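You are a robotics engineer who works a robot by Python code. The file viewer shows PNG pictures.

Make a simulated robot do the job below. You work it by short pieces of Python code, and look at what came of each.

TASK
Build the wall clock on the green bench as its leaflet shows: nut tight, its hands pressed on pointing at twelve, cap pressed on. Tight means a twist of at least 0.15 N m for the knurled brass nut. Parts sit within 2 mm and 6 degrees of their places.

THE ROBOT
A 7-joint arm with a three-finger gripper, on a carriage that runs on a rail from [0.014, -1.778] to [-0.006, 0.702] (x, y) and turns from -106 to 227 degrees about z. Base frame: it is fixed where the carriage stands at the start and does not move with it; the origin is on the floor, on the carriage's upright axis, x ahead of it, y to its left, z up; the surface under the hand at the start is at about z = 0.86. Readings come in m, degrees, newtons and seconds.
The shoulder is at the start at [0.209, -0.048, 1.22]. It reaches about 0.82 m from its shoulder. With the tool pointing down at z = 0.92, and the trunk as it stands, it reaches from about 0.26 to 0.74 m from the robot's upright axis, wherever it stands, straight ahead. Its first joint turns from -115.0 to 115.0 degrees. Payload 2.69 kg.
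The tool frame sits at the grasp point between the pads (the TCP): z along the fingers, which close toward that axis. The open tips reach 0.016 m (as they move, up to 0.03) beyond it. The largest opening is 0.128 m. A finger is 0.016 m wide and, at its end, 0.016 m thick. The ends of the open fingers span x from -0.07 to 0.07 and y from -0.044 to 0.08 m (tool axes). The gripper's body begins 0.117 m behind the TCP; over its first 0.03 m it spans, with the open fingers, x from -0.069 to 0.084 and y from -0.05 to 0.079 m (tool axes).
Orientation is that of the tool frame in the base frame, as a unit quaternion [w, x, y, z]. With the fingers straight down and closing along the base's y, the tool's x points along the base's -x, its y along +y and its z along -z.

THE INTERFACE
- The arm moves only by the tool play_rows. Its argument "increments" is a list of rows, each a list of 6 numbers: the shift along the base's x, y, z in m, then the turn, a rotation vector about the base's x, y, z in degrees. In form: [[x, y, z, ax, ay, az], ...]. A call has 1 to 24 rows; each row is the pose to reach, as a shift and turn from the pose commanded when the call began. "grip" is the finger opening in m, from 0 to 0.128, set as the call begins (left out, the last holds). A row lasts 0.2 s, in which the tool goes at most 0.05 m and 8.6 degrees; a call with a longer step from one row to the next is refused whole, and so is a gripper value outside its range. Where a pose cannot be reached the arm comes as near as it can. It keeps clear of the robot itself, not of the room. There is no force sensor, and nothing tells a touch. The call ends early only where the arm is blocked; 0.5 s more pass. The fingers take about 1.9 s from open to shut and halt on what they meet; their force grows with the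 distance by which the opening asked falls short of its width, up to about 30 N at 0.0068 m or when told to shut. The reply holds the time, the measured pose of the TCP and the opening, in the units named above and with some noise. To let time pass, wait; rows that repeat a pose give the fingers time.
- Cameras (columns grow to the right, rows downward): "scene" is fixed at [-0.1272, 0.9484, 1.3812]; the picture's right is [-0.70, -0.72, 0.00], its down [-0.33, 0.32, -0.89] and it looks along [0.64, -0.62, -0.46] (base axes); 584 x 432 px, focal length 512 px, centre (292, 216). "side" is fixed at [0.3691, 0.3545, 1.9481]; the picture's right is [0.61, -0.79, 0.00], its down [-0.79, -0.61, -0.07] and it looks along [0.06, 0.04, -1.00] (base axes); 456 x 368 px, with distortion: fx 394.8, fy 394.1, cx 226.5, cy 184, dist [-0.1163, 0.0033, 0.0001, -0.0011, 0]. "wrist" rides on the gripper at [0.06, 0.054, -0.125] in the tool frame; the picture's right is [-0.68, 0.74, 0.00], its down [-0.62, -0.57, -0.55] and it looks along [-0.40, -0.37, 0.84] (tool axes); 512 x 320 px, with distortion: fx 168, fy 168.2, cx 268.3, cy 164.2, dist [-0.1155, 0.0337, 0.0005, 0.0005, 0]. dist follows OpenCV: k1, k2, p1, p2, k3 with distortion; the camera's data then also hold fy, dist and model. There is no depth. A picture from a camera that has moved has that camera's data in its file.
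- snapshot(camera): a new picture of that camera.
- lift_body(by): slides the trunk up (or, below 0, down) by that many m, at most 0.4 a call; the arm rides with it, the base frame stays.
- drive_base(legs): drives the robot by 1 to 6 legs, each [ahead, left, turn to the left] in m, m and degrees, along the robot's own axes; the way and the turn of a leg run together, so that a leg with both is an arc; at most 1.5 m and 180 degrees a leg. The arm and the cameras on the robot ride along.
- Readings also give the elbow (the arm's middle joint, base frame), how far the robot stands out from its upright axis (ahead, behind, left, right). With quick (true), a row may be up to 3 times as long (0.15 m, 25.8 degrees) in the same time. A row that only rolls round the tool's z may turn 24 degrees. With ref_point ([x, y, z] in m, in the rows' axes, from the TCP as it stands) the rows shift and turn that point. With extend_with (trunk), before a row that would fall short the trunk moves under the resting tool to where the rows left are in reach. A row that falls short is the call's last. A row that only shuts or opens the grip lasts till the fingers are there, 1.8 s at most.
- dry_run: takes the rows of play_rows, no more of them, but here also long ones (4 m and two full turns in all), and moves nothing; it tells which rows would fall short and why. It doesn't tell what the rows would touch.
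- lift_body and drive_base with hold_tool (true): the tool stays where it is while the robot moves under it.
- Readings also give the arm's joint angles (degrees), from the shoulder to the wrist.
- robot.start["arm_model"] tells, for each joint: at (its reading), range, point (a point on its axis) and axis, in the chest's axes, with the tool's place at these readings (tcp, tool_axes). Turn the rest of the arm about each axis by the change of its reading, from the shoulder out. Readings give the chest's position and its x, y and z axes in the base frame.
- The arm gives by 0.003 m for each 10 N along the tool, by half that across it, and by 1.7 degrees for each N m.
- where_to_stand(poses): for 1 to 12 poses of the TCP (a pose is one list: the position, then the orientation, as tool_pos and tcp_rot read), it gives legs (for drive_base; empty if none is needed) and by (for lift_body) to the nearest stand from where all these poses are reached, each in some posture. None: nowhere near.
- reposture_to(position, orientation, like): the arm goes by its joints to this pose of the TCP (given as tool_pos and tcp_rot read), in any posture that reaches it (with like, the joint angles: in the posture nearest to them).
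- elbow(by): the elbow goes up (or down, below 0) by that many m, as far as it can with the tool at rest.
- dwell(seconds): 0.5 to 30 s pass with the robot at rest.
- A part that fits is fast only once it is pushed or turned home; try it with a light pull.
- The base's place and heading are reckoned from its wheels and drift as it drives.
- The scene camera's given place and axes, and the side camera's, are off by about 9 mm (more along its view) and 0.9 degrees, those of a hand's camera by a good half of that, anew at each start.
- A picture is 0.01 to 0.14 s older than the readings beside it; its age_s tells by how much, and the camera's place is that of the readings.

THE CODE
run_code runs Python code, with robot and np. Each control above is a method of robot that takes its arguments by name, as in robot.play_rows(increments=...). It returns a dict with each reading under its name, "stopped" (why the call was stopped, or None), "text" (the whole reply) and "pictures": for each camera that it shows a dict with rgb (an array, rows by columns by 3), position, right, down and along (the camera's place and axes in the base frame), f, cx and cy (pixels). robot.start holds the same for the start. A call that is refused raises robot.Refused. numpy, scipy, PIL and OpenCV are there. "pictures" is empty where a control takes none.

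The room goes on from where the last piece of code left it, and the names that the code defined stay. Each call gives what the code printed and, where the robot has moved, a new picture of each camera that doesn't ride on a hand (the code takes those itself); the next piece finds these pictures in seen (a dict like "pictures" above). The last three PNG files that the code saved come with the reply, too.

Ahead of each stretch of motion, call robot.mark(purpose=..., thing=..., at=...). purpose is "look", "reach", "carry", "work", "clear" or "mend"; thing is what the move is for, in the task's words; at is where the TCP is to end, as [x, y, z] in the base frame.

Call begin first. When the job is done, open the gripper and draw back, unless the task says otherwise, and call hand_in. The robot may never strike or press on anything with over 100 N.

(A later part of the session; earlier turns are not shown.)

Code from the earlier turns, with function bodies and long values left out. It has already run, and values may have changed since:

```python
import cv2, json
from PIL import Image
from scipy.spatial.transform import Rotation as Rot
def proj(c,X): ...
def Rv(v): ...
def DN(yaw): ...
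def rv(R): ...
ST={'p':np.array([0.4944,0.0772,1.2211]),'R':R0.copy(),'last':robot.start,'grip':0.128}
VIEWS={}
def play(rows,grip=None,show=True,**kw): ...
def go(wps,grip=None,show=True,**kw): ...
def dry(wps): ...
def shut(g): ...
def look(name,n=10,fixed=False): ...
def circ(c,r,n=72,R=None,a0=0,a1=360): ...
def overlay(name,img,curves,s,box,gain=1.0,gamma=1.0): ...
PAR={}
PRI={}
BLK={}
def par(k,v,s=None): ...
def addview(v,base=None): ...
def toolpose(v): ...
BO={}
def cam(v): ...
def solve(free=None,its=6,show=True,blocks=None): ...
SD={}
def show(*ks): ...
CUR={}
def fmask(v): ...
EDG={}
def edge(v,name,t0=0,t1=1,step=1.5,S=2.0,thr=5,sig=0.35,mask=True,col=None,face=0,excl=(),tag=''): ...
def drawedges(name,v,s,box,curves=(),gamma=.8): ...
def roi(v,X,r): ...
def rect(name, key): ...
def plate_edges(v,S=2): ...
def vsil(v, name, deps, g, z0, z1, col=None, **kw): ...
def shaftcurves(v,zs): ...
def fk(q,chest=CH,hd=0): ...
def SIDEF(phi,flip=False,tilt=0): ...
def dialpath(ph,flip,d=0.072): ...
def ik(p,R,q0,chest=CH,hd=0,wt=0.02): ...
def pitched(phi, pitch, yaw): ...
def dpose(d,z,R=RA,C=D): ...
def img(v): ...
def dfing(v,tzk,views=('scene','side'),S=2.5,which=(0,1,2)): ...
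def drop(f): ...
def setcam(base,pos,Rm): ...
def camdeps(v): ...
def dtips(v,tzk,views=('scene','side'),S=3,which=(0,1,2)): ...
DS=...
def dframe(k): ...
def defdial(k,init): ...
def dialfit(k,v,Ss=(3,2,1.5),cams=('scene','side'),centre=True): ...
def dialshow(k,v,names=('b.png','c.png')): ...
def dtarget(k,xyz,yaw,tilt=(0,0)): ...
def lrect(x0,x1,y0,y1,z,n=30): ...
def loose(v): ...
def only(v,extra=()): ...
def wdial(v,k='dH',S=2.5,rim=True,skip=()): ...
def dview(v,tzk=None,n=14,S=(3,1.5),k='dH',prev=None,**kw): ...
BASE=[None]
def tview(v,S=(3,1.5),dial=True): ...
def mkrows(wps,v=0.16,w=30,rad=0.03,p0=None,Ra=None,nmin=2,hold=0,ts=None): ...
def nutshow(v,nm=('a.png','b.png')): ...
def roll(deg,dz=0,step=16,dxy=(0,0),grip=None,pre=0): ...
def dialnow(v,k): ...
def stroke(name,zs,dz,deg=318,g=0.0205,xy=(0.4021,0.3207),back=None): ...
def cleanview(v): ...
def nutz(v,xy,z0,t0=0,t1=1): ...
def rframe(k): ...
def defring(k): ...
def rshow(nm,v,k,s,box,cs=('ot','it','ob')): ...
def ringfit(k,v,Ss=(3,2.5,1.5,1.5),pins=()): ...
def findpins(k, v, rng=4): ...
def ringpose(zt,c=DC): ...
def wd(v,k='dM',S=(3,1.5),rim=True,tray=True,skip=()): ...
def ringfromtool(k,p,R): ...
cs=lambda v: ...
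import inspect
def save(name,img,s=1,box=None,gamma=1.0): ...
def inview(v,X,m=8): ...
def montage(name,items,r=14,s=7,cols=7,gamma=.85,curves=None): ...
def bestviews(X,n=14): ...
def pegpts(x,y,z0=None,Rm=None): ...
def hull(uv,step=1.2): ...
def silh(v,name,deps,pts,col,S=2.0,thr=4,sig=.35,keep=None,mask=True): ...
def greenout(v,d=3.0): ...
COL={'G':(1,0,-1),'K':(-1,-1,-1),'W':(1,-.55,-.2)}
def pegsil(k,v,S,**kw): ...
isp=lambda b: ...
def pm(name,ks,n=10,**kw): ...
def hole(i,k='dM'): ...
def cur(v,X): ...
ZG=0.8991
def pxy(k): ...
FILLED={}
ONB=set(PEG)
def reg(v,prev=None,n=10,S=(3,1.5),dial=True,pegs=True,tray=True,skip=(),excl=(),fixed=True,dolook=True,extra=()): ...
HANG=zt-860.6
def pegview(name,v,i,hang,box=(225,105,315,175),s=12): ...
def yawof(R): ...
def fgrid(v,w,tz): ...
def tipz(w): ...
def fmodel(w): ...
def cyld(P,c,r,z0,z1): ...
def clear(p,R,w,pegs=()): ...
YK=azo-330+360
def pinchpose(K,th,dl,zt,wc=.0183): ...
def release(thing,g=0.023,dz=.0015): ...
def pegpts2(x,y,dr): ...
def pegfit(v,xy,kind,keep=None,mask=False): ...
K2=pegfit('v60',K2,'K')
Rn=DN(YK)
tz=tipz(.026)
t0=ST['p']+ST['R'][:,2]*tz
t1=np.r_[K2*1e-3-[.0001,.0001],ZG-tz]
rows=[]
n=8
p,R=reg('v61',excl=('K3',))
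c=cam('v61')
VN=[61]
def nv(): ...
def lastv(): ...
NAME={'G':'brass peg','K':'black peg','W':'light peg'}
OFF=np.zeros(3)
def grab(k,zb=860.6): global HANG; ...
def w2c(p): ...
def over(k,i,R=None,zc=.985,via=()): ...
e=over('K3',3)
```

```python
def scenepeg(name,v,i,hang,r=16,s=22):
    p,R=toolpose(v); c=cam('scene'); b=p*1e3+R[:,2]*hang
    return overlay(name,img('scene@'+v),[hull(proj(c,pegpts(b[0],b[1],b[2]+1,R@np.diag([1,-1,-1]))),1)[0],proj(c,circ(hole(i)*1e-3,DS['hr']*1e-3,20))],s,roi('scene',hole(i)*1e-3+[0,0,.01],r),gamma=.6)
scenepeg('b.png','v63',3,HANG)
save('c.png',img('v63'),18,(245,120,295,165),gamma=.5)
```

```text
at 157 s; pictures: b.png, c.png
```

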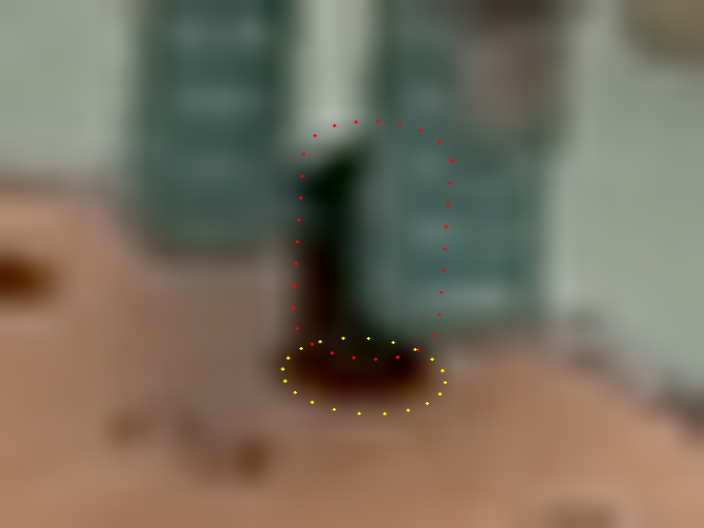

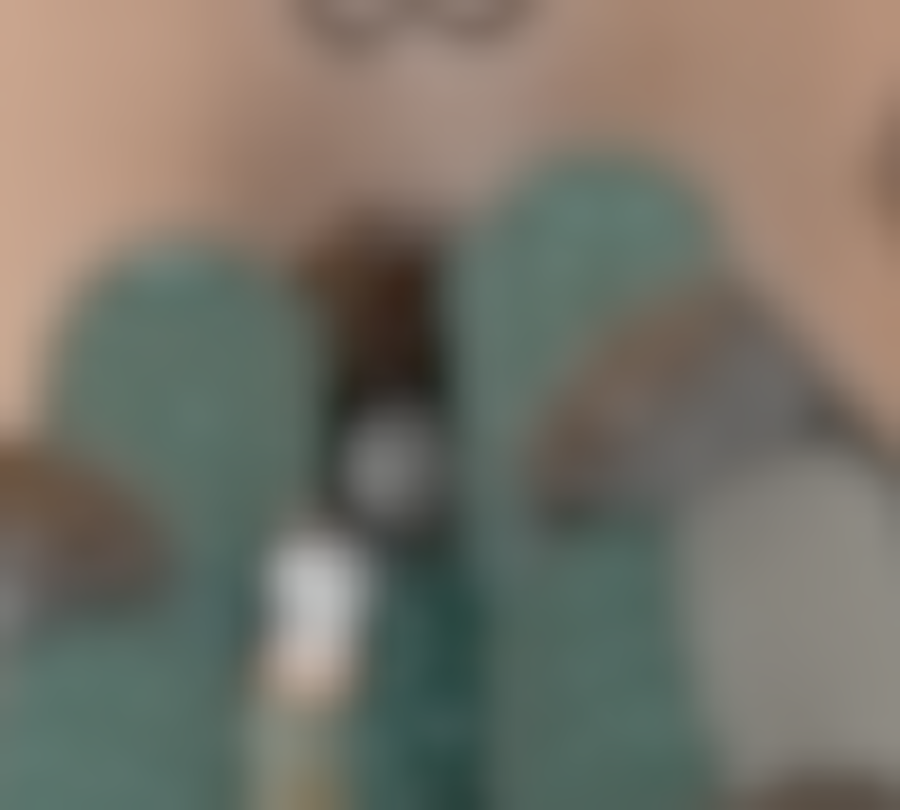

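```python
def insert(k,i,e,gain=.85,press=1.2,pic=True):
    p0=ST['p'].copy(); d=-gain*np.r_[e[:2],0]*1e-3; dz=-(e[2]+7.0+press)*1e-3; v0=lastv()
    robot.mark(purpose='carry',thing=NAME[k[0]],at=[float(x) for x in p0+d+[0,0,dz]])
    go([(p0+d+[0,0,-.0015],None,.012),(p0+d+[0,0,dz],None,.02)])
    FILLED[i]=k; v=nv(); p,R=reg(v,prev=v0); b=p*1e3+R[:,2]*HANG
    print('peg bottom',b.round(2),'err',(b-hole(i)).round(2))
    if pic:
        A=pegview(None,v0,i,HANG,box=(240,115,300,170),s=10); B=pegview(None,v,i,HANG,box=(240,115,300,170),s=10); Image.fromarray(np.hstack([A,B])).save('b.png')
    return b-hole(i)
e2=insert('K3',3,e)
```

```text
t 157.8 cmd [0.4002 0.2505 0.95  ] meas-cmd mm [ 0.4 -0.6  0.6] deg [ 0.27 -0.25  0.12] w 0.0136 q [-14.3, -33.6, 36.3, 131.4, -2.4, 13.9, 91.7] chest 1.2395  
dv_v64 [0.81 0.17 0.71 0.23 0.06 0.25] +- [0.09 0.08 0.11 0.06 0.05 0.03]
peg bottom [400.93 250.81 912.88] err [ 0.12  0.52 -6.63]
at 158 s; pictures: scene, side, b.png
```

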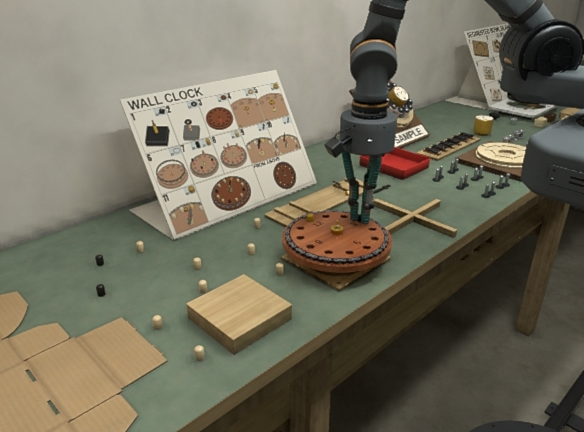

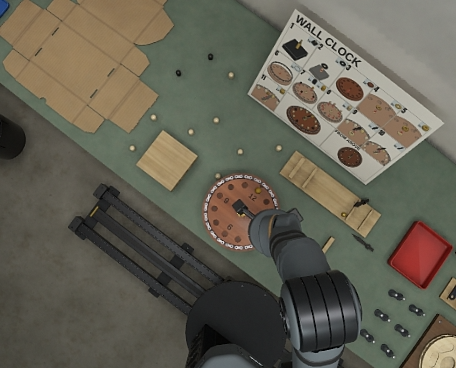

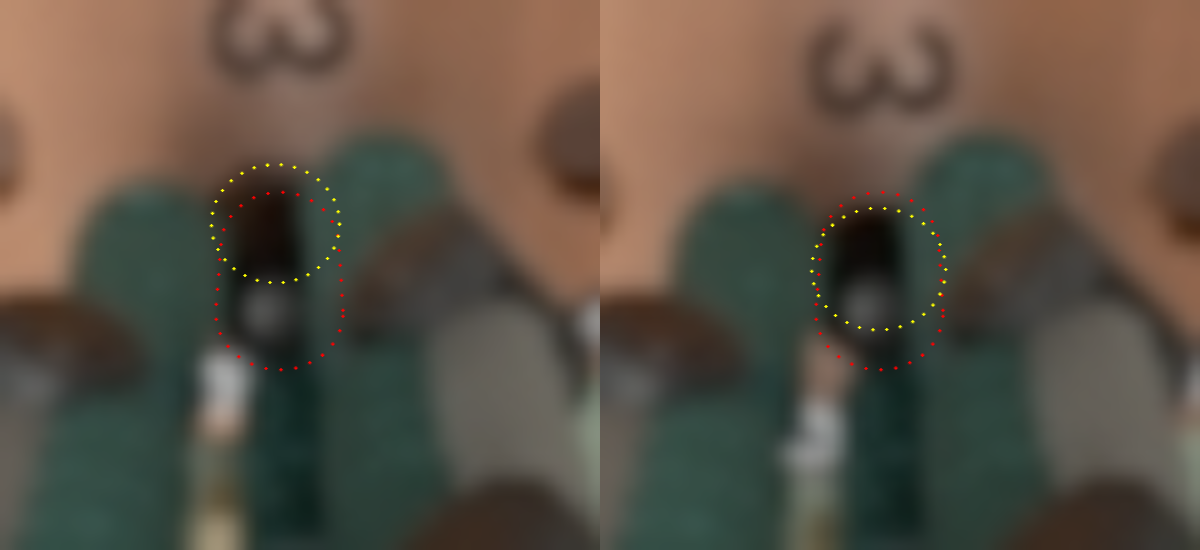

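```python
robot.mark(purpose='clear',thing='black peg',at=[float(ST['p'][0]),float(ST['p'][1]),1.0])
p0=ST['p'].copy()
rows=[(p0+[0,0,.0015],ST['R'])]*2+mkrows([(p0+[0,0,.02],None,.08),([p0[0],p0[1],1.0],None)],p0=p0+[0,0,.0015])
play(rows,grip=.024)
reg(nv())
def R2q(R): q=Rot.from_matrix(R).as_quat(); return [float(q[3]),*map(float,q[:3])]
poses=[[*map(float,pxy(k)),z,*R2q(DN(-48))] for k in ('K1','K2','W1') for z in (.899,.985)]+[[*map(float,pxy('W6')),.899,*R2q(DN(-48))]]+[[*map(float,hole(i)[:2]*1e-3),.95,*R2q(DN(-48))] for i in (2,4,6,8)]
print(robot.where_to_stand(poses=poses)['text'])
print(ST['last']['text'])
print(BO,BASE)
b=roi('scene',[.402,.321,.92],60); save('c.png',img('scene@'+lastv()),8,b,gamma=.8)
```

```text
t 159.6 cmd [0.4002 0.2505 1.    ] meas-cmd mm [ 1.4 -0.8  0.3] deg [ 0.31 -0.14  0.08] w 0.0243 q [-14.8, -32.7, 26.3, 131.1, -6.0, 25.9, 88.7] chest 1.2394  
dv_v65 [ 1.72 -1.1  -0.18  0.23 -0.05  0.15] +- [0.17 0.16 0.17 0.08 0.07 0.04]
legs: [[-0.0043, 0.5328, 0.0]]
by: 0.0
time_s: 159.6
tool_pos: [0.4016, 0.2497, 1.0003]
tcp_rot: [0.0, 0.409, 0.912, 0.003]
width: 0.0243
joint angles: [-14.8, -32.7, 26.3, 131.1, -6.0, 25.9, 88.7]
elbow: [0.3197, 0.1601, 1.4843]
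joints allow a turn about the tool's z of: [90.0, -260.0]
trunk travel left (down, up): [-0.858, 0.132]
robot x, y, heading: [-0.0014, -0.0024, -0.1]
stands out: [0.474, 0.218, 0.913, 1.989]
chest position: [-0.0002, -0.0002, 1.2394]
chest axes: [[1.0, 0.0, 0.0001], [0.0, 1.0, 0.0], [-0.0001, 0.0, 1.0]]
{} [None]
at 160 s; pictures: scene, side, c.png
```

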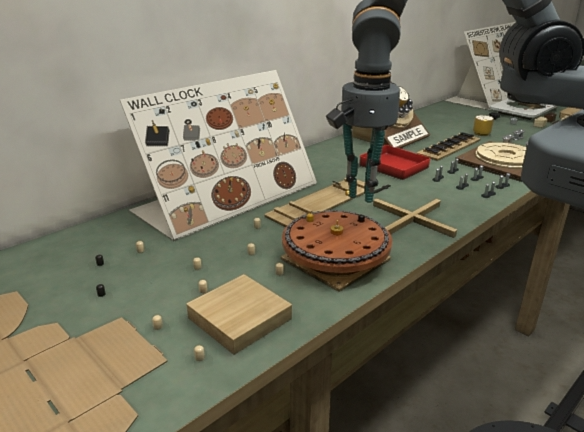

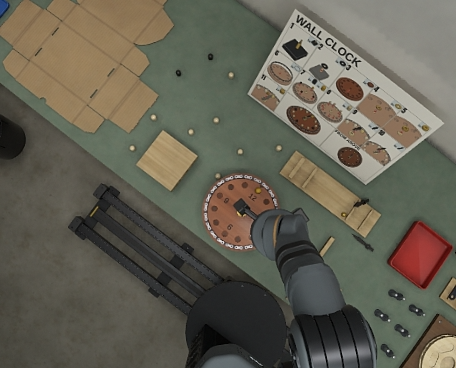

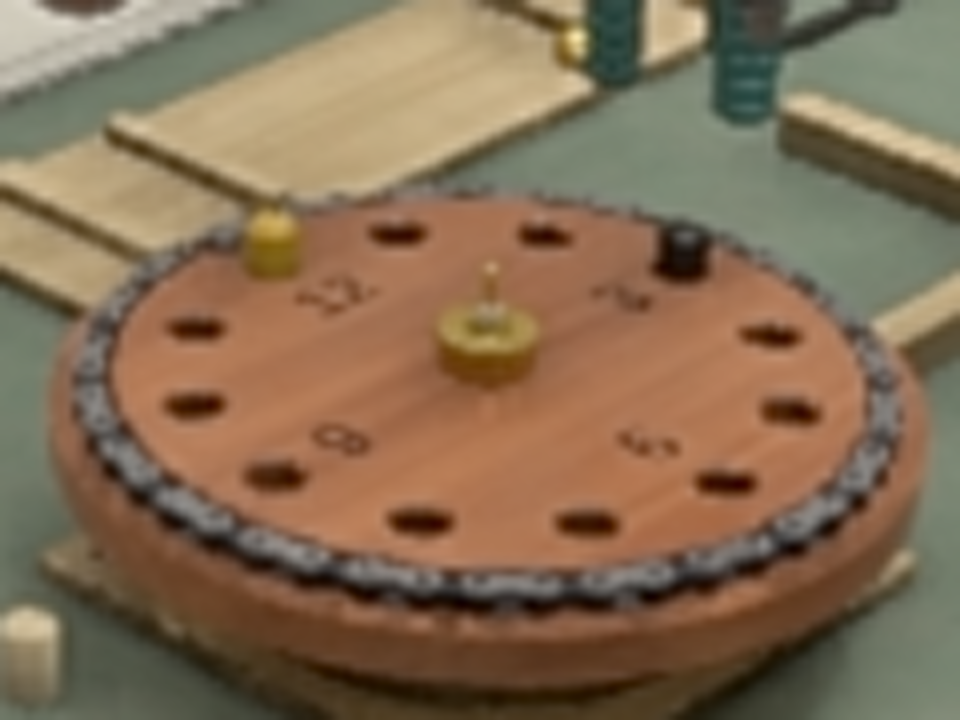

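```python
robot.mark(purpose='reach',thing='black peg',at=[*map(float,pxy('K2')),ZG])
Rprev=ST['R'].copy(); pprev=ST['p'].copy()
r=robot.drive_base(legs=[[-0.0043,0.535,0.0]])
print(r['text']); ST['last']=r
```

```text
time_s: 163.0
tool_pos: [0.3969, 0.7815, 0.9991]
tcp_rot: [0.001, 0.409, 0.912, 0.003]
width: 0.0243
joint angles: [-14.8, -32.7, 26.4, 131.0, -6.0, 25.9, 88.7]
elbow: [0.3168, 0.6906, 1.4806]
trunk travel left (down, up): [-0.857, 0.133]
robot x, y, heading: [-0.0037, 0.53, 0.1]
stands out: [0.474, 0.219, 0.381, 2.521]
chest position: [-0.0033, 0.5327, 1.24]
chest axes: [[1.0, -0.0015, 0.0003], [0.0015, 1.0, -0.0004], [-0.0003, 0.0004, 1.0]]
at 163 s; pictures: scene, side
```

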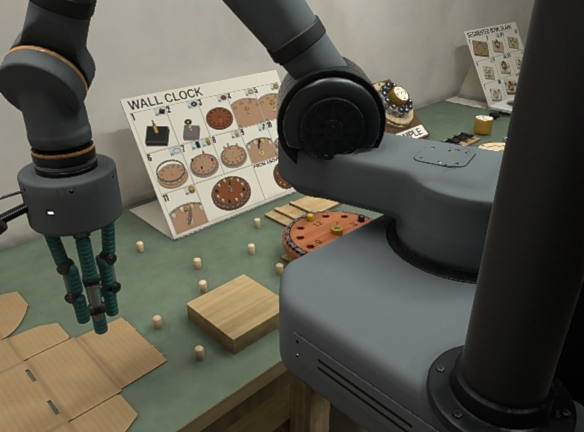

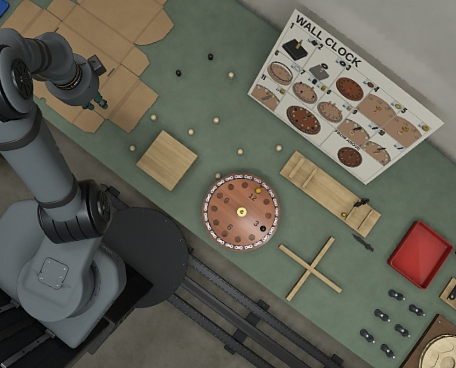

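```python
ST['p']=pprev+[-.0035,.5329,0]; ST['R']=Rprev.copy()
par('B1',np.zeros(6),[6,6,1,.15,.15,.6]); BO['B1']=np.array([.45,.5,.9]); BASE[0]='B1'
v=nv(); look(v,10,fixed=True); addview(v,'B1'); PRI['dv_'+v]=(np.zeros(6),np.array([.8,.8,.6,.17,.17,.2]))
def allpegs(v,S,dmax=.6,excl=()):
    for k in ONB:
        a=inview(v,[*pxy(k),.871])
        if k not in excl and a is not None and a[1]<dmax: pegsil(k,v,S,sig=.5)
for S in (5,3,1.5):
    allpegs(v,S); edge(v,'bench',.0,1.,col=(.3,-1,0),S=S,step=3,thr=3) if S<2 else 0
    only(v,['B1'])
show('B1','dv_'+v); print(toolpose(v)[0],ST['p'])
c=cam(v); E=[o for k,(o,sg) in EDG.items() if k[1]==v and k in BLK]
overlay('a.png',img(v),[np.vstack(E)]+[np.vstack([hull(proj(c,pegpts(*PAR['p'+k])),2)[0] for k in ONB if inview(v,[*pxy(k),.871])])]+[proj(c,CUR['dMrim'][1](np.linspace(0,1,60)))],3,(0,0,512,320))
```

```text
B1 [ 2.07 -2.64 -0.39  0.09 -0.04  0.07] +- [1.3  0.93 0.68 0.12 0.13 0.2 ]
dv_v66 [ 0.04 -0.05 -0.14  0.17 -0.05  0.02] +- [0.79 0.79 0.54 0.13 0.13 0.19]
[0.3984 0.7805 0.9999] [0.3967 0.7834 1.    ]
at 163 s; pictures: a.png
```

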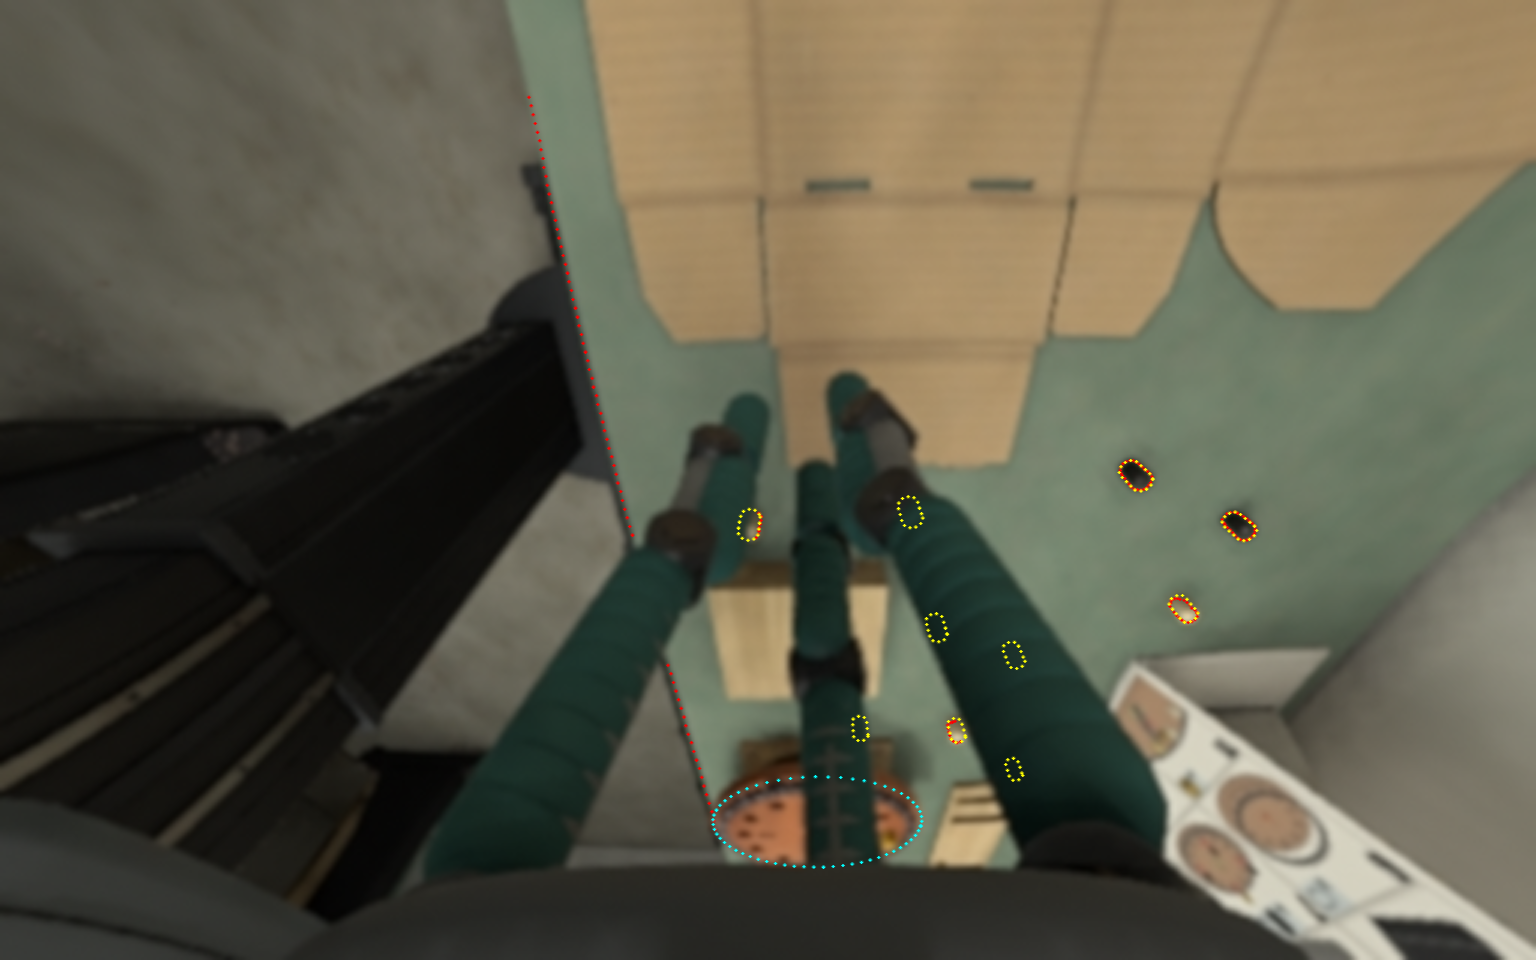

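```python
def w2c(p):
    p=np.array(p,float); b=BASE[0]
    if b: d=PAR[b]; p=BO[b]+Rv(d[3:]).T@(p-BO[b]-d[:3]*1e-3)
    return p-OFF
def reach(k,yaw,zc=.985,g=.026,rise=True,via=(),v=.2):
    t=w2c([*pxy(k),ZG-.0003]); p0=ST['p']
    robot.mark(purpose='reach',thing=NAME[k[0]],at=[float(x) for x in t])
    wps=([(p0+[0,0,.018],None,.08),([p0[0],p0[1],zc],None,.16)] if rise else [])+list(via)+[([t[0],t[1],min(zc,.965)],DN(yaw),v),([t[0],t[1],.935],None,.12),(t,None,.055)]
    rows=mkrows(wps,w=38); play(rows,grip=g if abs(g-ST['grip'])>=.003 else None)
    vv=nv(); p,R=reg(vv,excl=(k,),extra=())
    q=pegfit(vv,PAR['p'+k],k[0],mask=True); e=np.r_[q-(p*1e3+R[:,2]*34)[:2],p[2]*1e3-ZG*1e3]; print('peg minus tool axis',e.round(2),'map',PAR['p'+k].round(2))
    c=cam(vv); A=overlay(None,img(vv),[hull(proj(c,pegpts(*q)),2)[0]],9,(225,105,315,175),gamma=.75); B=drawedges(None,vv,2,(0,0,512,320))[:A.shape[0]]
    Image.fromarray(np.hstack([A,B])).save('a.png'); return e
t=w2c([*pxy('K2'),ZG]); print(dry([([t[0],t[1],.965],DN(-90)),(t,None)]))
e=reach('K2',-90,zc=1.0,g=.028,rise=False)
```

```text
every row is in reach
t 166.1 cmd [0.6048 0.6999 0.899 ] meas-cmd mm [ 1.7 -2.4  1.4] deg [ 0.16 -0.16  0.16] w 0.0285 q [-8.9, -10.8, 59.0, 88.6, -9.5, 37.3, 99.9] chest 1.24  
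dv_v67 [-0.31 -1.56  0.05 -0.1   0.01  0.24] +- [0.23 0.32 0.44 0.08 0.15 0.05]
peg 41 [607.28 697.2   -0.21] [0.19 0.2  0.1 ]
peg minus tool axis [0.98 1.28 0.05] map [606.79 697.59]
at 166 s; pictures: scene, side, a.png
```

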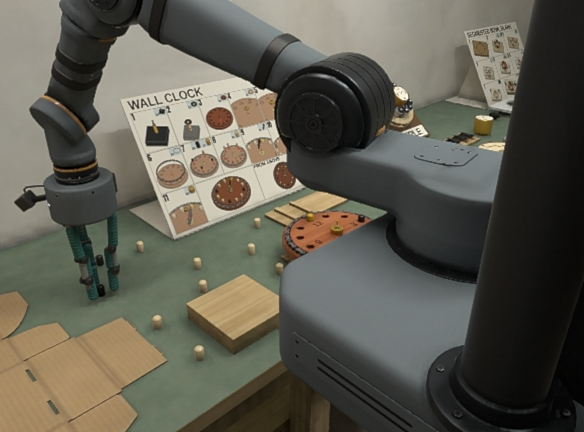

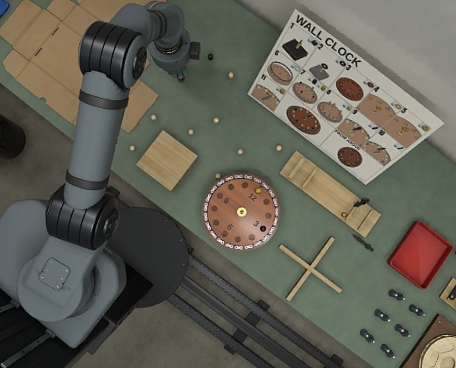

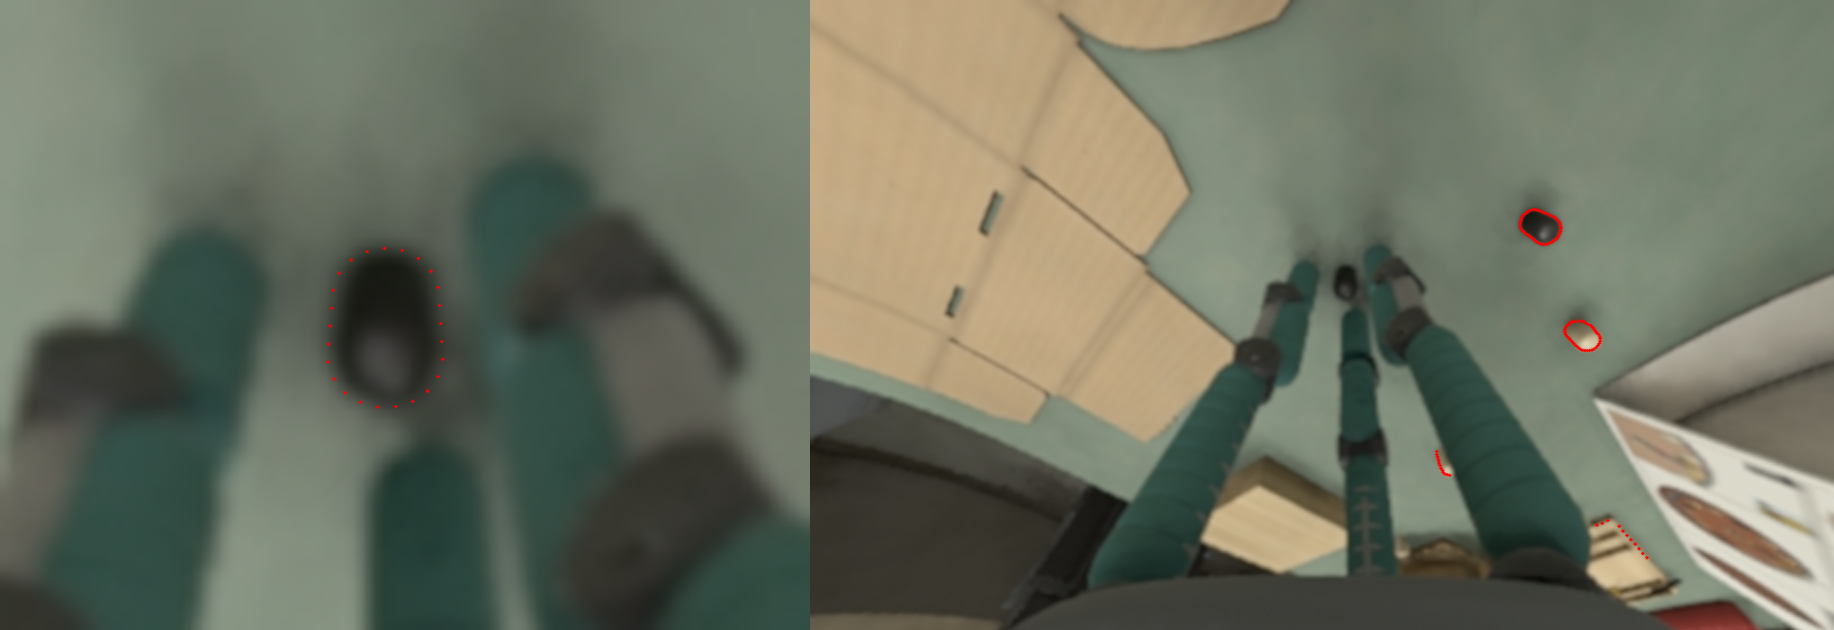

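```python
from scipy import optimize, ndimage
par('pins',[402,321.2,919,93,0],[3,3,1.5,1,20])
def pinX(j,k='pins'):
    x,y,z,r,ph=PAR[k]; a=np.radians(ph+10*np.asarray(j)); return np.stack([x+r*np.cos(a),y+r*np.sin(a),z+0*a],-1)
def blob(im,uv,R=2.0):
    g=np.asarray(im,np.float32).mean(2); x0,y0=int(round(uv[0]))-7,int(round(uv[1]))-7
    if x0<0 or y0<0 or x0+15>g.shape[1] or y0+15>g.shape[0]: return None
    P=cv2.resize(g[y0:y0+15,x0:x0+15],None,fx=8,fy=8,interpolation=cv2.INTER_CUBIC)
    L=ndimage.gaussian_filter(P,5,order=(0,2)),ndimage.gaussian_filter(P,5,order=(2,0)),ndimage.gaussian_filter(P,5,order=(1,1))
    lam=(L[0]+L[1])/2-np.sqrt(((L[0]-L[1])/2)**2+L[2]**2)
    yy,xx=np.mgrid[:120,:120]; X=(xx+.5)/8-.5+x0; Y=(yy+.5)/8-.5+y0; m=np.hypot(X-uv[0],Y-uv[1])<R
    l=np.where(m,lam,-9); i=np.unravel_index(l.argmax(),l.shape)
    if np.hypot(X[i]-uv[0],Y[i]-uv[1])>R-.2: return None
    w=np.clip(lam-.6*lam[i],0,None)*(np.hypot(X-X[i],Y-Y[i])<1.5)
    if w.sum()<=0: return None
    return np.array([(w*X).sum(),(w*Y).sum()])/w.sum(),lam[i]*64/P[i[0]-24:i[0]+24,i[1]-24:i[1]+24].max()
def pins(v,R=1.8,thr=.03,sig=.45):
    c=cam(v); m=fmask(v); J=[];O=[]; key=('e',v,'pins'); BLK.pop(key,None); EDG.pop(key,None)
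    for j in range(36):
        X=pinX(j)*1e-3; a=inview(v,X)
        if a is None or m[int(round(a[0][1])),int(round(a[0][0]))]: continue
        sv=np.linalg.svd(np.array([proj(c,X+d)[0]-a[0] for d in ([.001,0,0],[0,.001,0])]))[1]
        if sv[1]<.62: continue
        b=blob(img(v),a[0],R)
        if b and b[1]>thr: J.append(j); O.append(b[0])
    if len(J)<2: return 0
    J=np.array(J); O=np.array(O); BLK[key]=(camdeps(v)+['pins'],lambda:((proj(cam(v),pinX(J)*1e-3)-O)/sig).ravel()); EDG[key]=(O,sig); return len(J)
best=[]
for ph in np.arange(0,10,1.): PAR['pins'][4]=ph; best.append((pins('v56',1.6),ph))
print(best); PAR['pins'][4]=max(best)[1]
PV=['v50','v51','v53','v54','v55','v56','v57','v58','v59','v60','v61','v62','v63','v64','v65']
for R in (2.5,1.8):
    print([pins(v,R) for v in PV]); solve(free=['pins'],blocks=lambda b:len(b)>2 and b[2]=='pins'); show('pins')
for v in PV:
    if ('e',v,'pins') in BLK: r=BLK[('e',v,'pins')][1]().reshape(-1,2)*.45; print(v,len(r),r.mean(0).round(2),r.std(0).round(2))
overlay('a.png',img('v63'),[EDG[('e','v63','pins')][0],proj(cam('v63'),pinX(np.arange(36))*1e-3)],4,(140,0,400,170))
overlay('b.png',img('v53'),[EDG[('e','v53','pins')][0],proj(cam('v53'),pinX(np.arange(36))*1e-3)],6,(135,70,320,225))
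```

```text
[(4, np.float64(0.0)), (4, np.float64(1.0)), (3, np.float64(2.0)), (3, np.float64(3.0)), (4, np.float64(4.0)), (3, np.float64(5.0)), (3, np.float64(6.0)), (2, np.float64(7.0)), (4, np.float64(8.0)), (3, np.float64(9.0))]
[6, 3, 6, 6, 6, 5, 5, 5, 4, 4, 3, 4, 7, 9, 8]
cost 130.9 n 162 it 5
pins [402.14 320.94 919.56  93.08   8.07] +- [0.09 0.07 0.14 0.08 0.04]
[3, 3, 5, 4, 3, 4, 5, 4, 2, 3, 3, 4, 4, 4, 5]
cost 72.2 n 112 it 5
pins [402.43 320.82 920.02  92.86   8.13] +- [0.09 0.07 0.14 0.08 0.04]
v50 3 [-0.37 -0.08] [0.85 0.23]
v51 3 [0.09 0.58] [0.61 0.74]
v53 5 [-0.16  0.34] [0.53 0.94]
v54 4 [0.16 0.46] [0.77 0.51]
v55 3 [-0.18  0.34] [0.57 0.57]
v56 4 [-0.37 -0.29] [0.42 0.46]
v57 5 [ 0.16 -0.21] [0.92 0.51]
v58 4 [-0.28 -0.  ] [0.52 0.46]
v59 2 [-0.05  0.23] [0.66 0.23]
v60 3 [-0.26  0.14] [0.47 0.23]
v61 3 [ 0.57 -0.31] [0.45 0.3 ]
v62 4 [ 0.35 -0.68] [0.25 0.3 ]
v63 4 [ 0.54 -0.08] [0.88 0.75]
v64 4 [0.34 0.26] [0.76 0.8 ]
v65 5 [0.4  0.38] [0.72 0.72]
at 166 s; pictures: a.png, b.png
```

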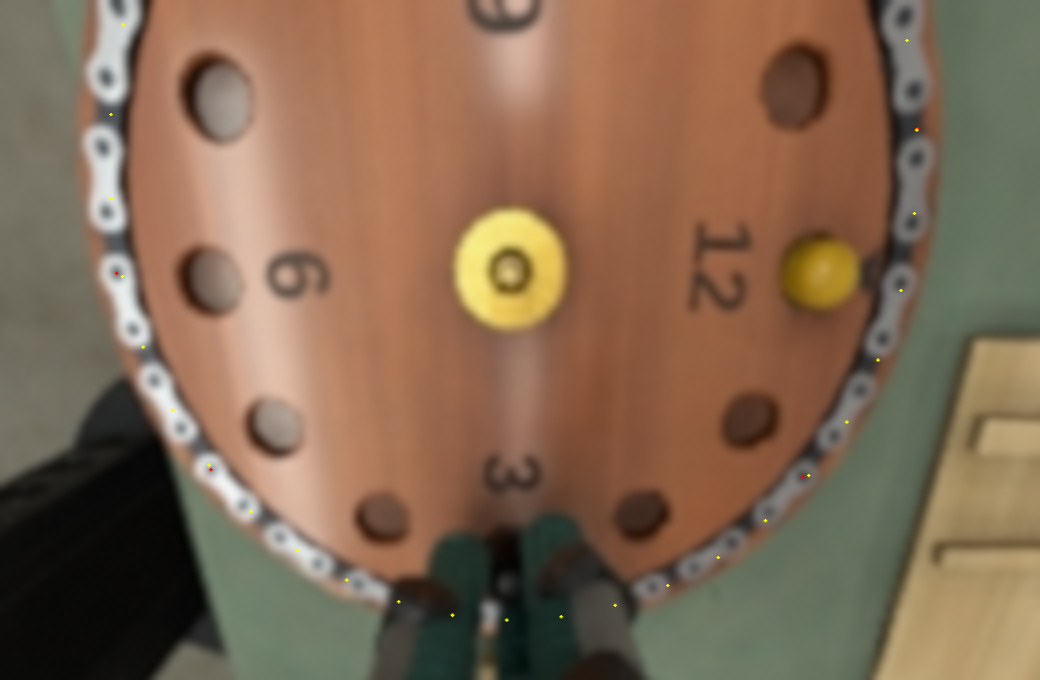

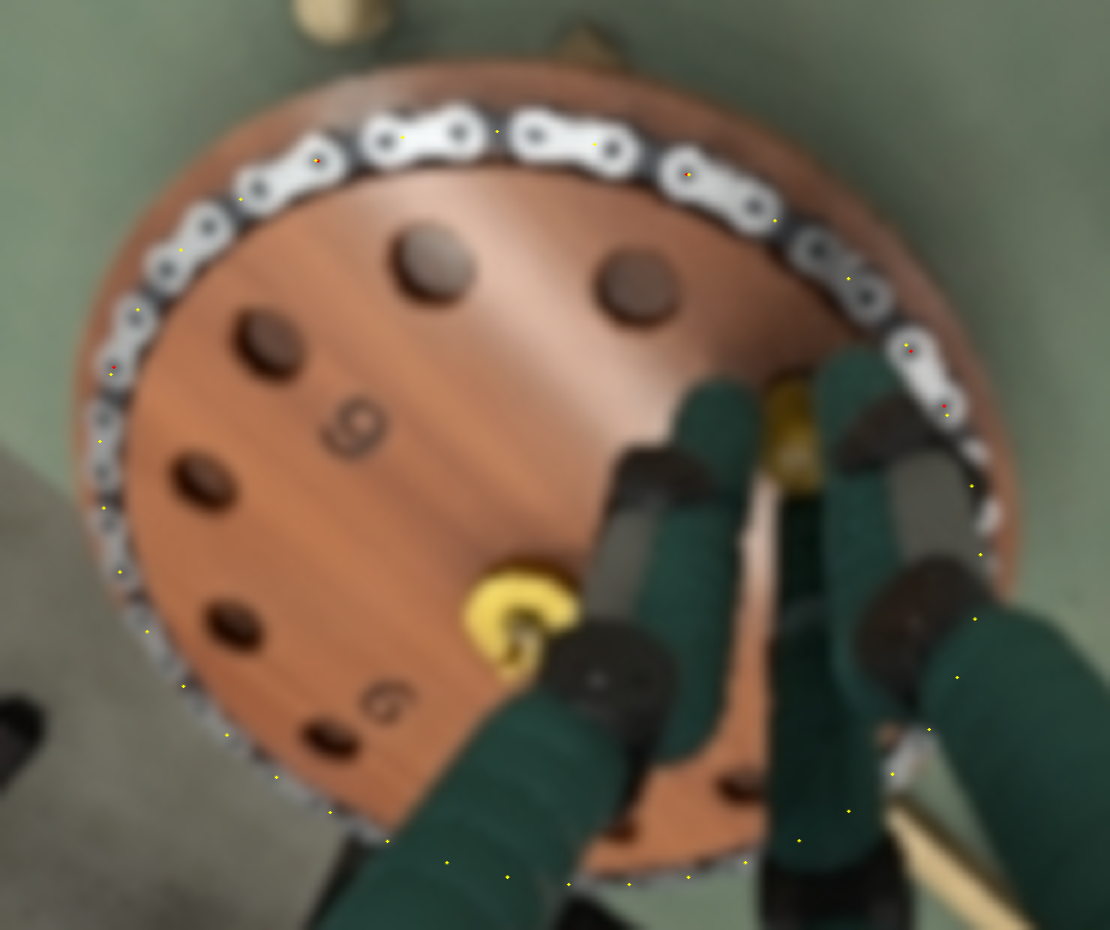

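```python
NP=46
def pinX(j,k='pins'):
    x,y,z,r,ph=PAR[k]; a=np.radians(ph+360/NP*np.asarray(j)); return np.stack([x+r*np.cos(a),y+r*np.sin(a),z+0*a],-1)
src=inspect.getsource(pins).replace('range(36)','range(NP)'); exec(src)
par('pins',[402,321.2,919,93,0],[3,3,1.5,1,20])
best=[]
for ph in np.arange(0,8,.5): PAR['pins'][4]=ph; best.append((pins('v56',1.6)+pins('v53',1.6),float(ph)))
print(best); PAR['pins'][4]=max(best)[1]
for R in (2.5,1.8):
    print([pins(v,R) for v in PV]); solve(free=['pins'],blocks=lambda b:len(b)>2 and b[2]=='pins'); show('pins')
for v in PV:
    if ('e',v,'pins') in BLK: r=BLK[('e',v,'pins')][1]().reshape(-1,2)*.45; print(v,len(r),r.mean(0).round(2),r.std(0).round(2))
overlay('a.png',img('v63'),[EDG[('e','v63','pins')][0],proj(cam('v63'),pinX(np.arange(NP))*1e-3)],4,(140,0,400,170))
overlay('b.png',img('v53'),[EDG[('e','v53','pins')][0],proj(cam('v53'),pinX(np.arange(NP))*1e-3)],6,(135,70,320,225))
```

```text
[(0, 0.0), (3, 0.5), (0, 1.0), (3, 1.5), (3, 2.0), (0, 2.5), (0, 3.0), (0, 3.5), (7, 4.0), (18, 4.5), (33, 5.0), (33, 5.5), (19, 6.0), (3, 6.5), (2, 7.0), (0, 7.5)]
[15, 12, 17, 16, 16, 21, 21, 21, 17, 17, 16, 16, 21, 22, 24]
cost 179.1 n 544 it 5
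pins [402.7  320.65 920.39  92.73   5.22] +- [0.04 0.03 0.06 0.03 0.02]
[15, 13, 17, 17, 16, 22, 21, 20, 18, 18, 15, 15, 10, 11, 13]
cost 118.0 n 482 it 3
pins [402.75 320.65 920.48  92.72   5.18] +- [0.04 0.03 0.06 0.03 0.02]
v50 15 [-0.06  0.05] [0.16 0.13]
v51 13 [-0.3   0.19] [0.1 0.2]
v53 17 [ 0.03 -0.08] [0.14 0.15]
v54 17 [ 0.05 -0.2 ] [0.19 0.21]
v55 16 [ 0.04 -0.11] [0.28 0.17]
v56 22 [-0.03 -0.09] [0.17 0.28]
v57 21 [-0.15 -0.03] [0.27 0.39]
v58 20 [-0.11  0.17] [0.16 0.16]
v59 18 [-0.17  0.06] [0.26 0.28]
v60 18 [-0.17  0.03] [0.19 0.39]
v61 15 [ 0.23 -0.12] [0.4  0.43]
v62 15 [0.28 0.07] [0.27 0.45]
v63 10 [ 0.36 -0.03] [0.53 0.58]
v64 11 [0.7  0.26] [0.5  0.34]
v65 13 [0.56 0.16] [0.49 0.3 ]
at 166 s; pictures: a.png, b.png
```

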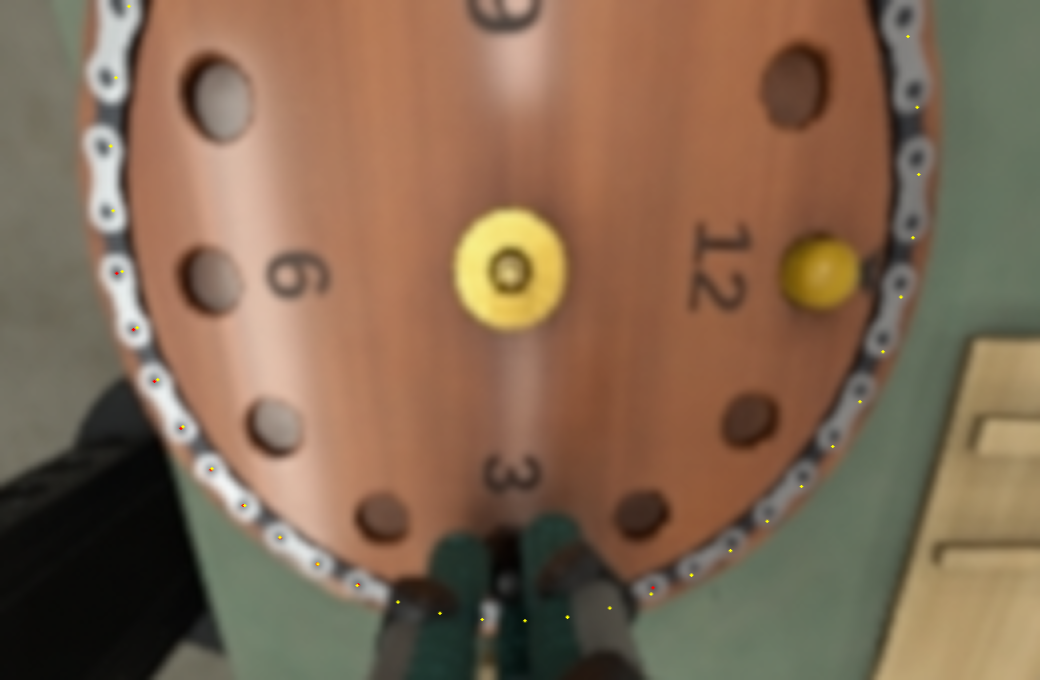

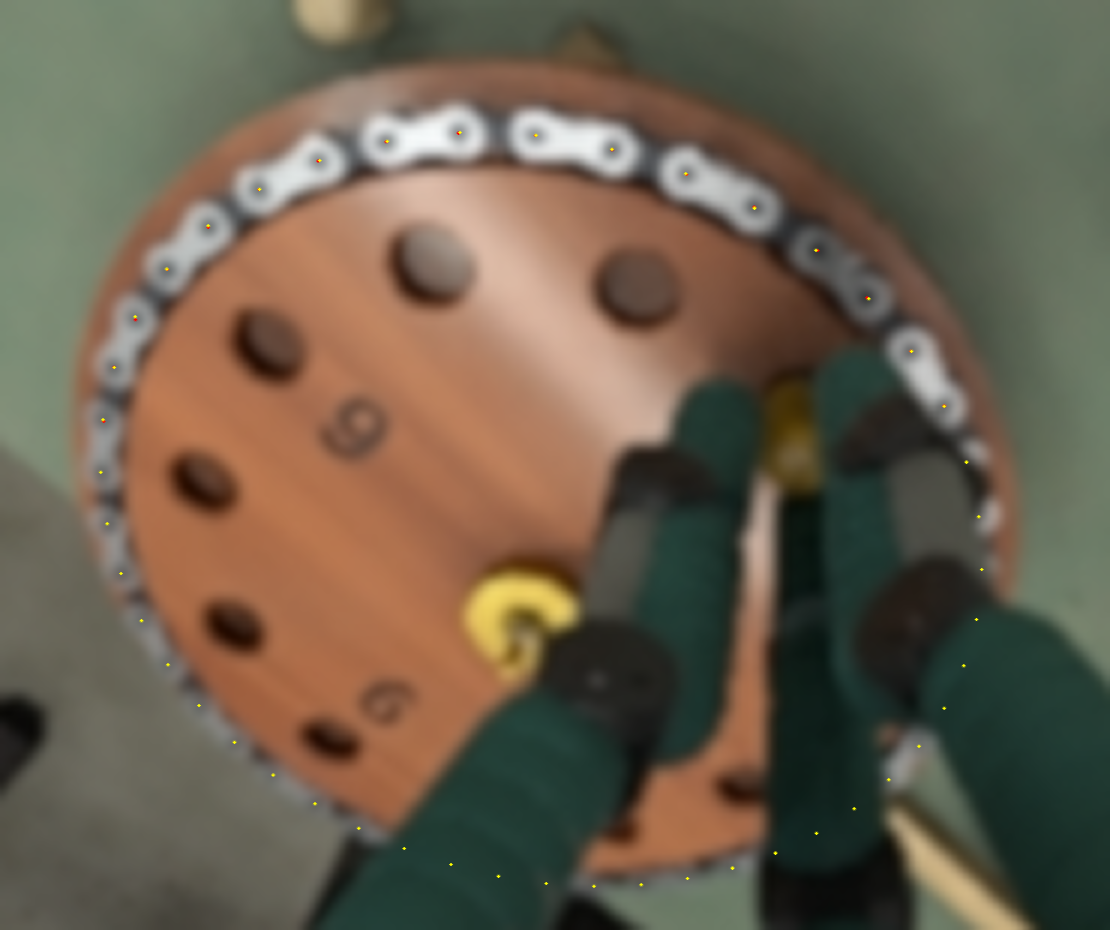

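```python
b=roi('side',[.402,.321,.92],52); b=[int(x) for x in b]
T=[overlay(None,img('side@'+v),[proj(cam('side'),pinX(np.arange(NP))*1e-3),np.vstack([proj(cam('side'),hole(i)*1e-3) for i in range(12)])],7,(b[0],b[1]-6,b[2],b[3]+6),gamma=.9) for v in ('v56','v61','v66','v67')]
Image.fromarray(np.vstack([np.hstack(T[:2]),np.hstack(T[2:])])).save('m1.png')
for v in ('v56','v59','v61','v63','v64','v65','v66','v67'):
    k='dz'+v; defdial(k,PAR['dM'].copy()); PRI[k]=(PAR['dM'].copy(),np.array([2,2,.1,.1,.1,3])); 
    for S in (2,1.5):
        for i in (1,2,4,5,6,7,8,9,10,11): edge('side@'+v,k+'h%d'%i,col=(1,.7,.5),S=S,step=1.5)
        edge('side@'+v,k+'rim',col=(-1,.2,.2),S=S,step=2)
        solve(free=[k],blocks=lambda b:len(b)>2 and b[2].startswith(k),show=False)
    show(k); drop(lambda b:len(b)>2 and b[2].startswith(k))
```

```text
dzv56 [401.88 321.16 919.51  -0.03   0.12  -1.1 ] +- [0.16 0.16 0.1  0.1  0.1  0.15]
dzv59 [401.95 321.16 919.51  -0.03   0.12  -1.1 ] +- [0.16 0.16 0.1  0.1  0.1  0.15]
dzv61 [401.87 321.13 919.51  -0.03   0.12  -1.16] +- [0.16 0.16 0.1  0.1  0.1  0.15]
dzv63 [401.28 321.49 919.51  -0.03   0.11  -0.16] +- [0.16 0.17 0.1  0.1  0.1  0.15]
dzv64 [401.26 321.57 919.51  -0.02   0.11  -0.29] +- [0.16 0.17 0.1  0.1  0.1  0.15]
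dzv65 [401.35 321.49 919.52  -0.03   0.11  -0.16] +- [0.16 0.17 0.1  0.1  0.1  0.15]
dzv66 [401.51 321.52 919.51  -0.03   0.11  -0.13] +- [0.15 0.16 0.1  0.1  0.1  0.14]
dzv67 [401.49 321.47 919.51  -0.03   0.11  -0.1 ] +- [0.15 0.16 0.1  0.1  0.1  0.15]
at 166 s; pictures: m1.png
```

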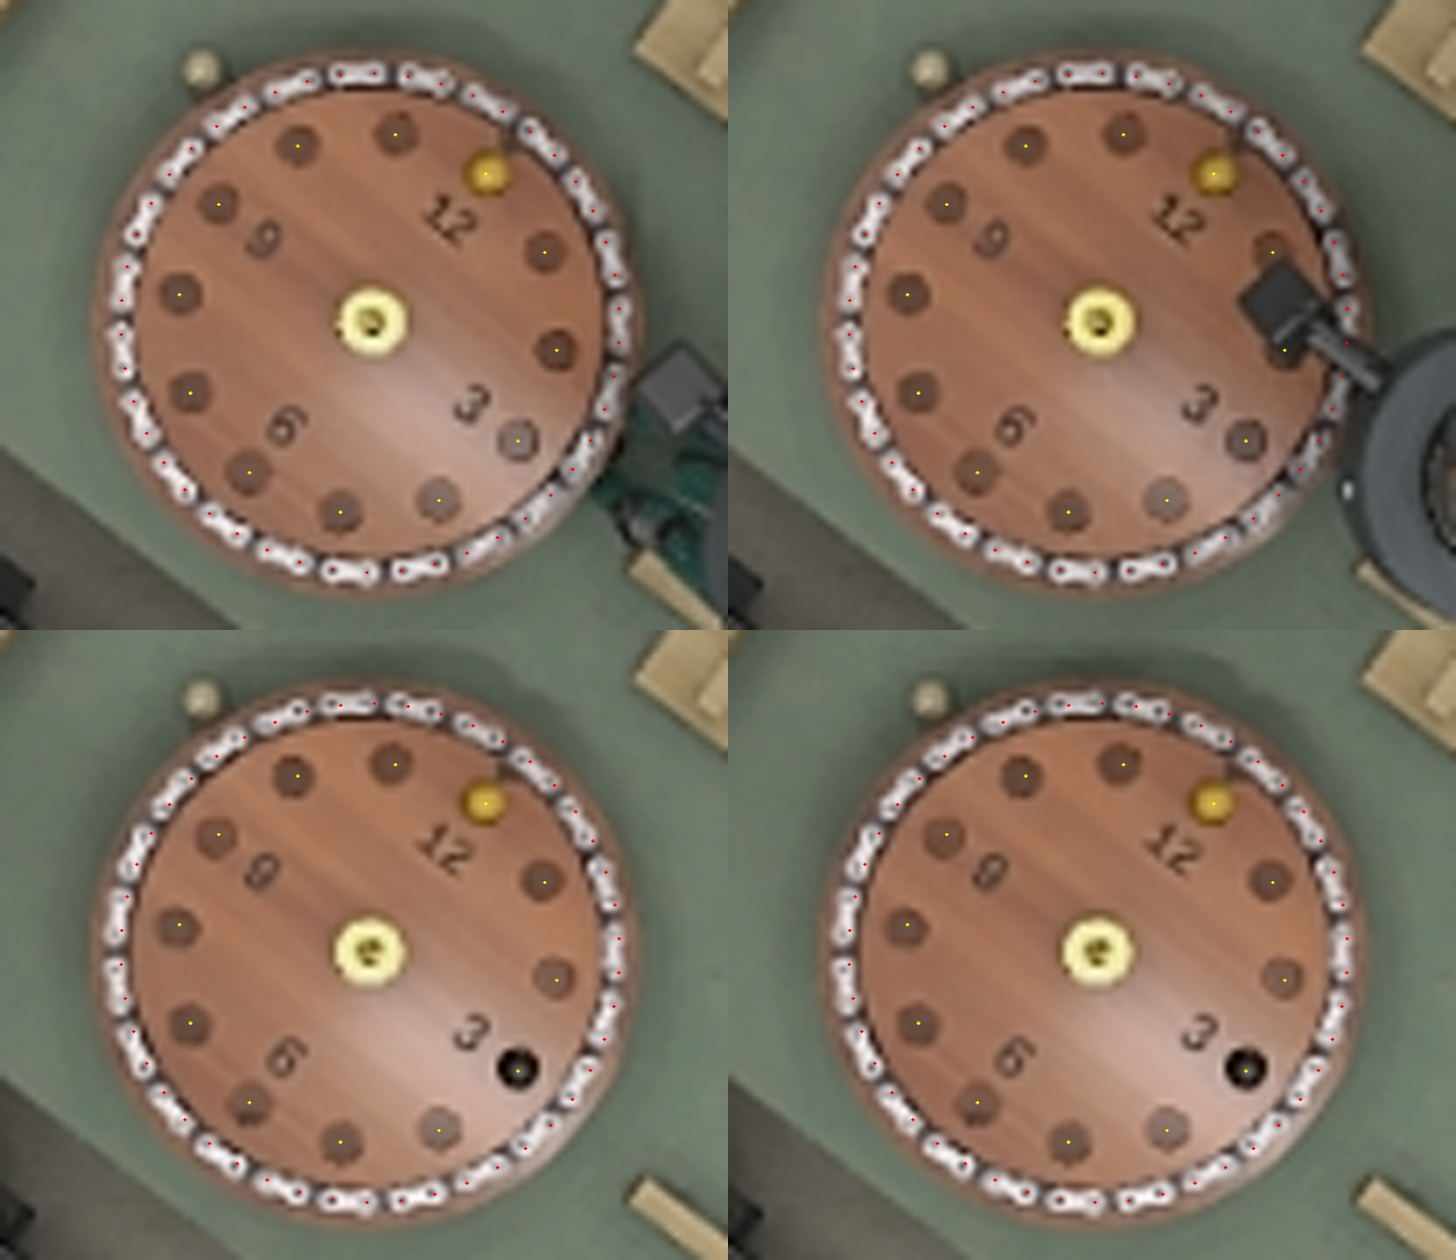

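```python
OLD=[v for v in VIEWS if v not in ('v63','v64','v65','v66','v67')]
drop(lambda k:len(k)>2 and (k[2]=='pins' or k[2].startswith('dM')))
DM_OLD=PAR['dM'].copy(); PAR['dM']=np.array([401.45,321.52,919.51,-.03,.11,.05]); PRI['dM']=(PAR['dM'].copy(),np.array([.3,.3,.05,.05,.05,.3]))
par('pins',[402.,321.2,920.4,92.72,6.3],[3,3,.3,.05,20])
for it,(S,R) in enumerate(((2.5,3),(1.5,2),(1.5,1.8))):
    for v in ('v63','v64','v65'):
        wdial(v,'dM',S=S,skip=(0,3)); print(pins(v,R),end=' ')
    solve(free=['dM','pins','dv_v63','dv_v64','dv_v65'],blocks=lambda b:len(b)>1 and b[1] in('v63','v64','v65'))
show('dM','pins','dv_v63','dv_v64','dv_v65')
for v in ('v63','v64','v65'): r=BLK[('e',v,'pins')][1]().reshape(-1,2)*.45; print(v,len(r),r.mean(0).round(2),r.std(0).round(2))
overlay('a.png',img('v63'),[EDG[('e','v63','pins')][0],proj(cam('v63'),pinX(np.arange(NP))*1e-3)]+[np.vstack([proj(cam('v63'),circ(hole(i)*1e-3,.0072,16)) for i in range(12)])],4,(140,0,400,170))
print(robot.start['arm_model'])
```

```text
24 25 25 cost 462.2 n 1397 it 5
24 25 24 cost 430.4 n 1370 it 5
24 25 24 cost 406.6 n 1355 it 4
dM [401.73 321.94 919.52  -0.05   0.08  -0.25] +- [0.14 0.16 0.05 0.05 0.04 0.05]
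pins [401.71 322.48 920.43  92.72   6.09] +- [0.15 0.17 0.15 0.05 0.05]
dv_v63 [ 0.8   0.14 -1.14  0.15  0.07  0.24] +- [0.17 0.19 0.12 0.06 0.05 0.04]
dv_v64 [1.   0.56 0.66 0.17 0.1  0.26] +- [0.16 0.18 0.11 0.06 0.05 0.04]
dv_v65 [ 1.71 -0.5  -0.13  0.17 -0.03  0.18] +- [0.22 0.23 0.16 0.08 0.07 0.05]
v63 24 [-0.08 -0.05] [0.1  0.11]
v64 25 [0.09 0.03] [0.14 0.22]
v65 24 [-0.01  0.06] [0.16 0.12]
{'at': [17.95, -41.66, 8.33, 94.84, -27.23, 91.69, -3.48], 'range': [[-112.0, 112.0], [-135.0, 135.0], [-18.0, 155.0], [2.0, 147.0], [-164.0, 164.0], [-164.0, 164.0], [-172.0, 172.0]], 'point': [[0.06, 0.0, -0.1], [0.2094, -0.0484, -0.02], [0.2094, -0.0484, 0.0], [0.2793, -0.0177, 0.2791], [0.3531, 0.0147, 0.2963], [0.4944, 0.0768, 0.2602], [0.4944, 0.0768, 0.1902]], 'axis': [[0.0, 0.0, -1.0], [0.0, 0.0, -1.0], [-0.4021, 0.9156, 0.0], [-0.4021, 0.9156, 0.0], [0.8916, 0.3915, -0.2277], [0.0537, 0.8645, -0.4997], [0.0002, 0.0005, -1.0]], 'slides': [False, False, False, False, False, False, False], 'tcp': [0.4944, 0.0769, -0.0198], 'tool_axes': [[-1.0, 0.0012, -0.0002], [0.0012, 1.0, 0.0005], [0.0002, 0.0005, -1.0]]}
at 166 s; pictures: a.png
```

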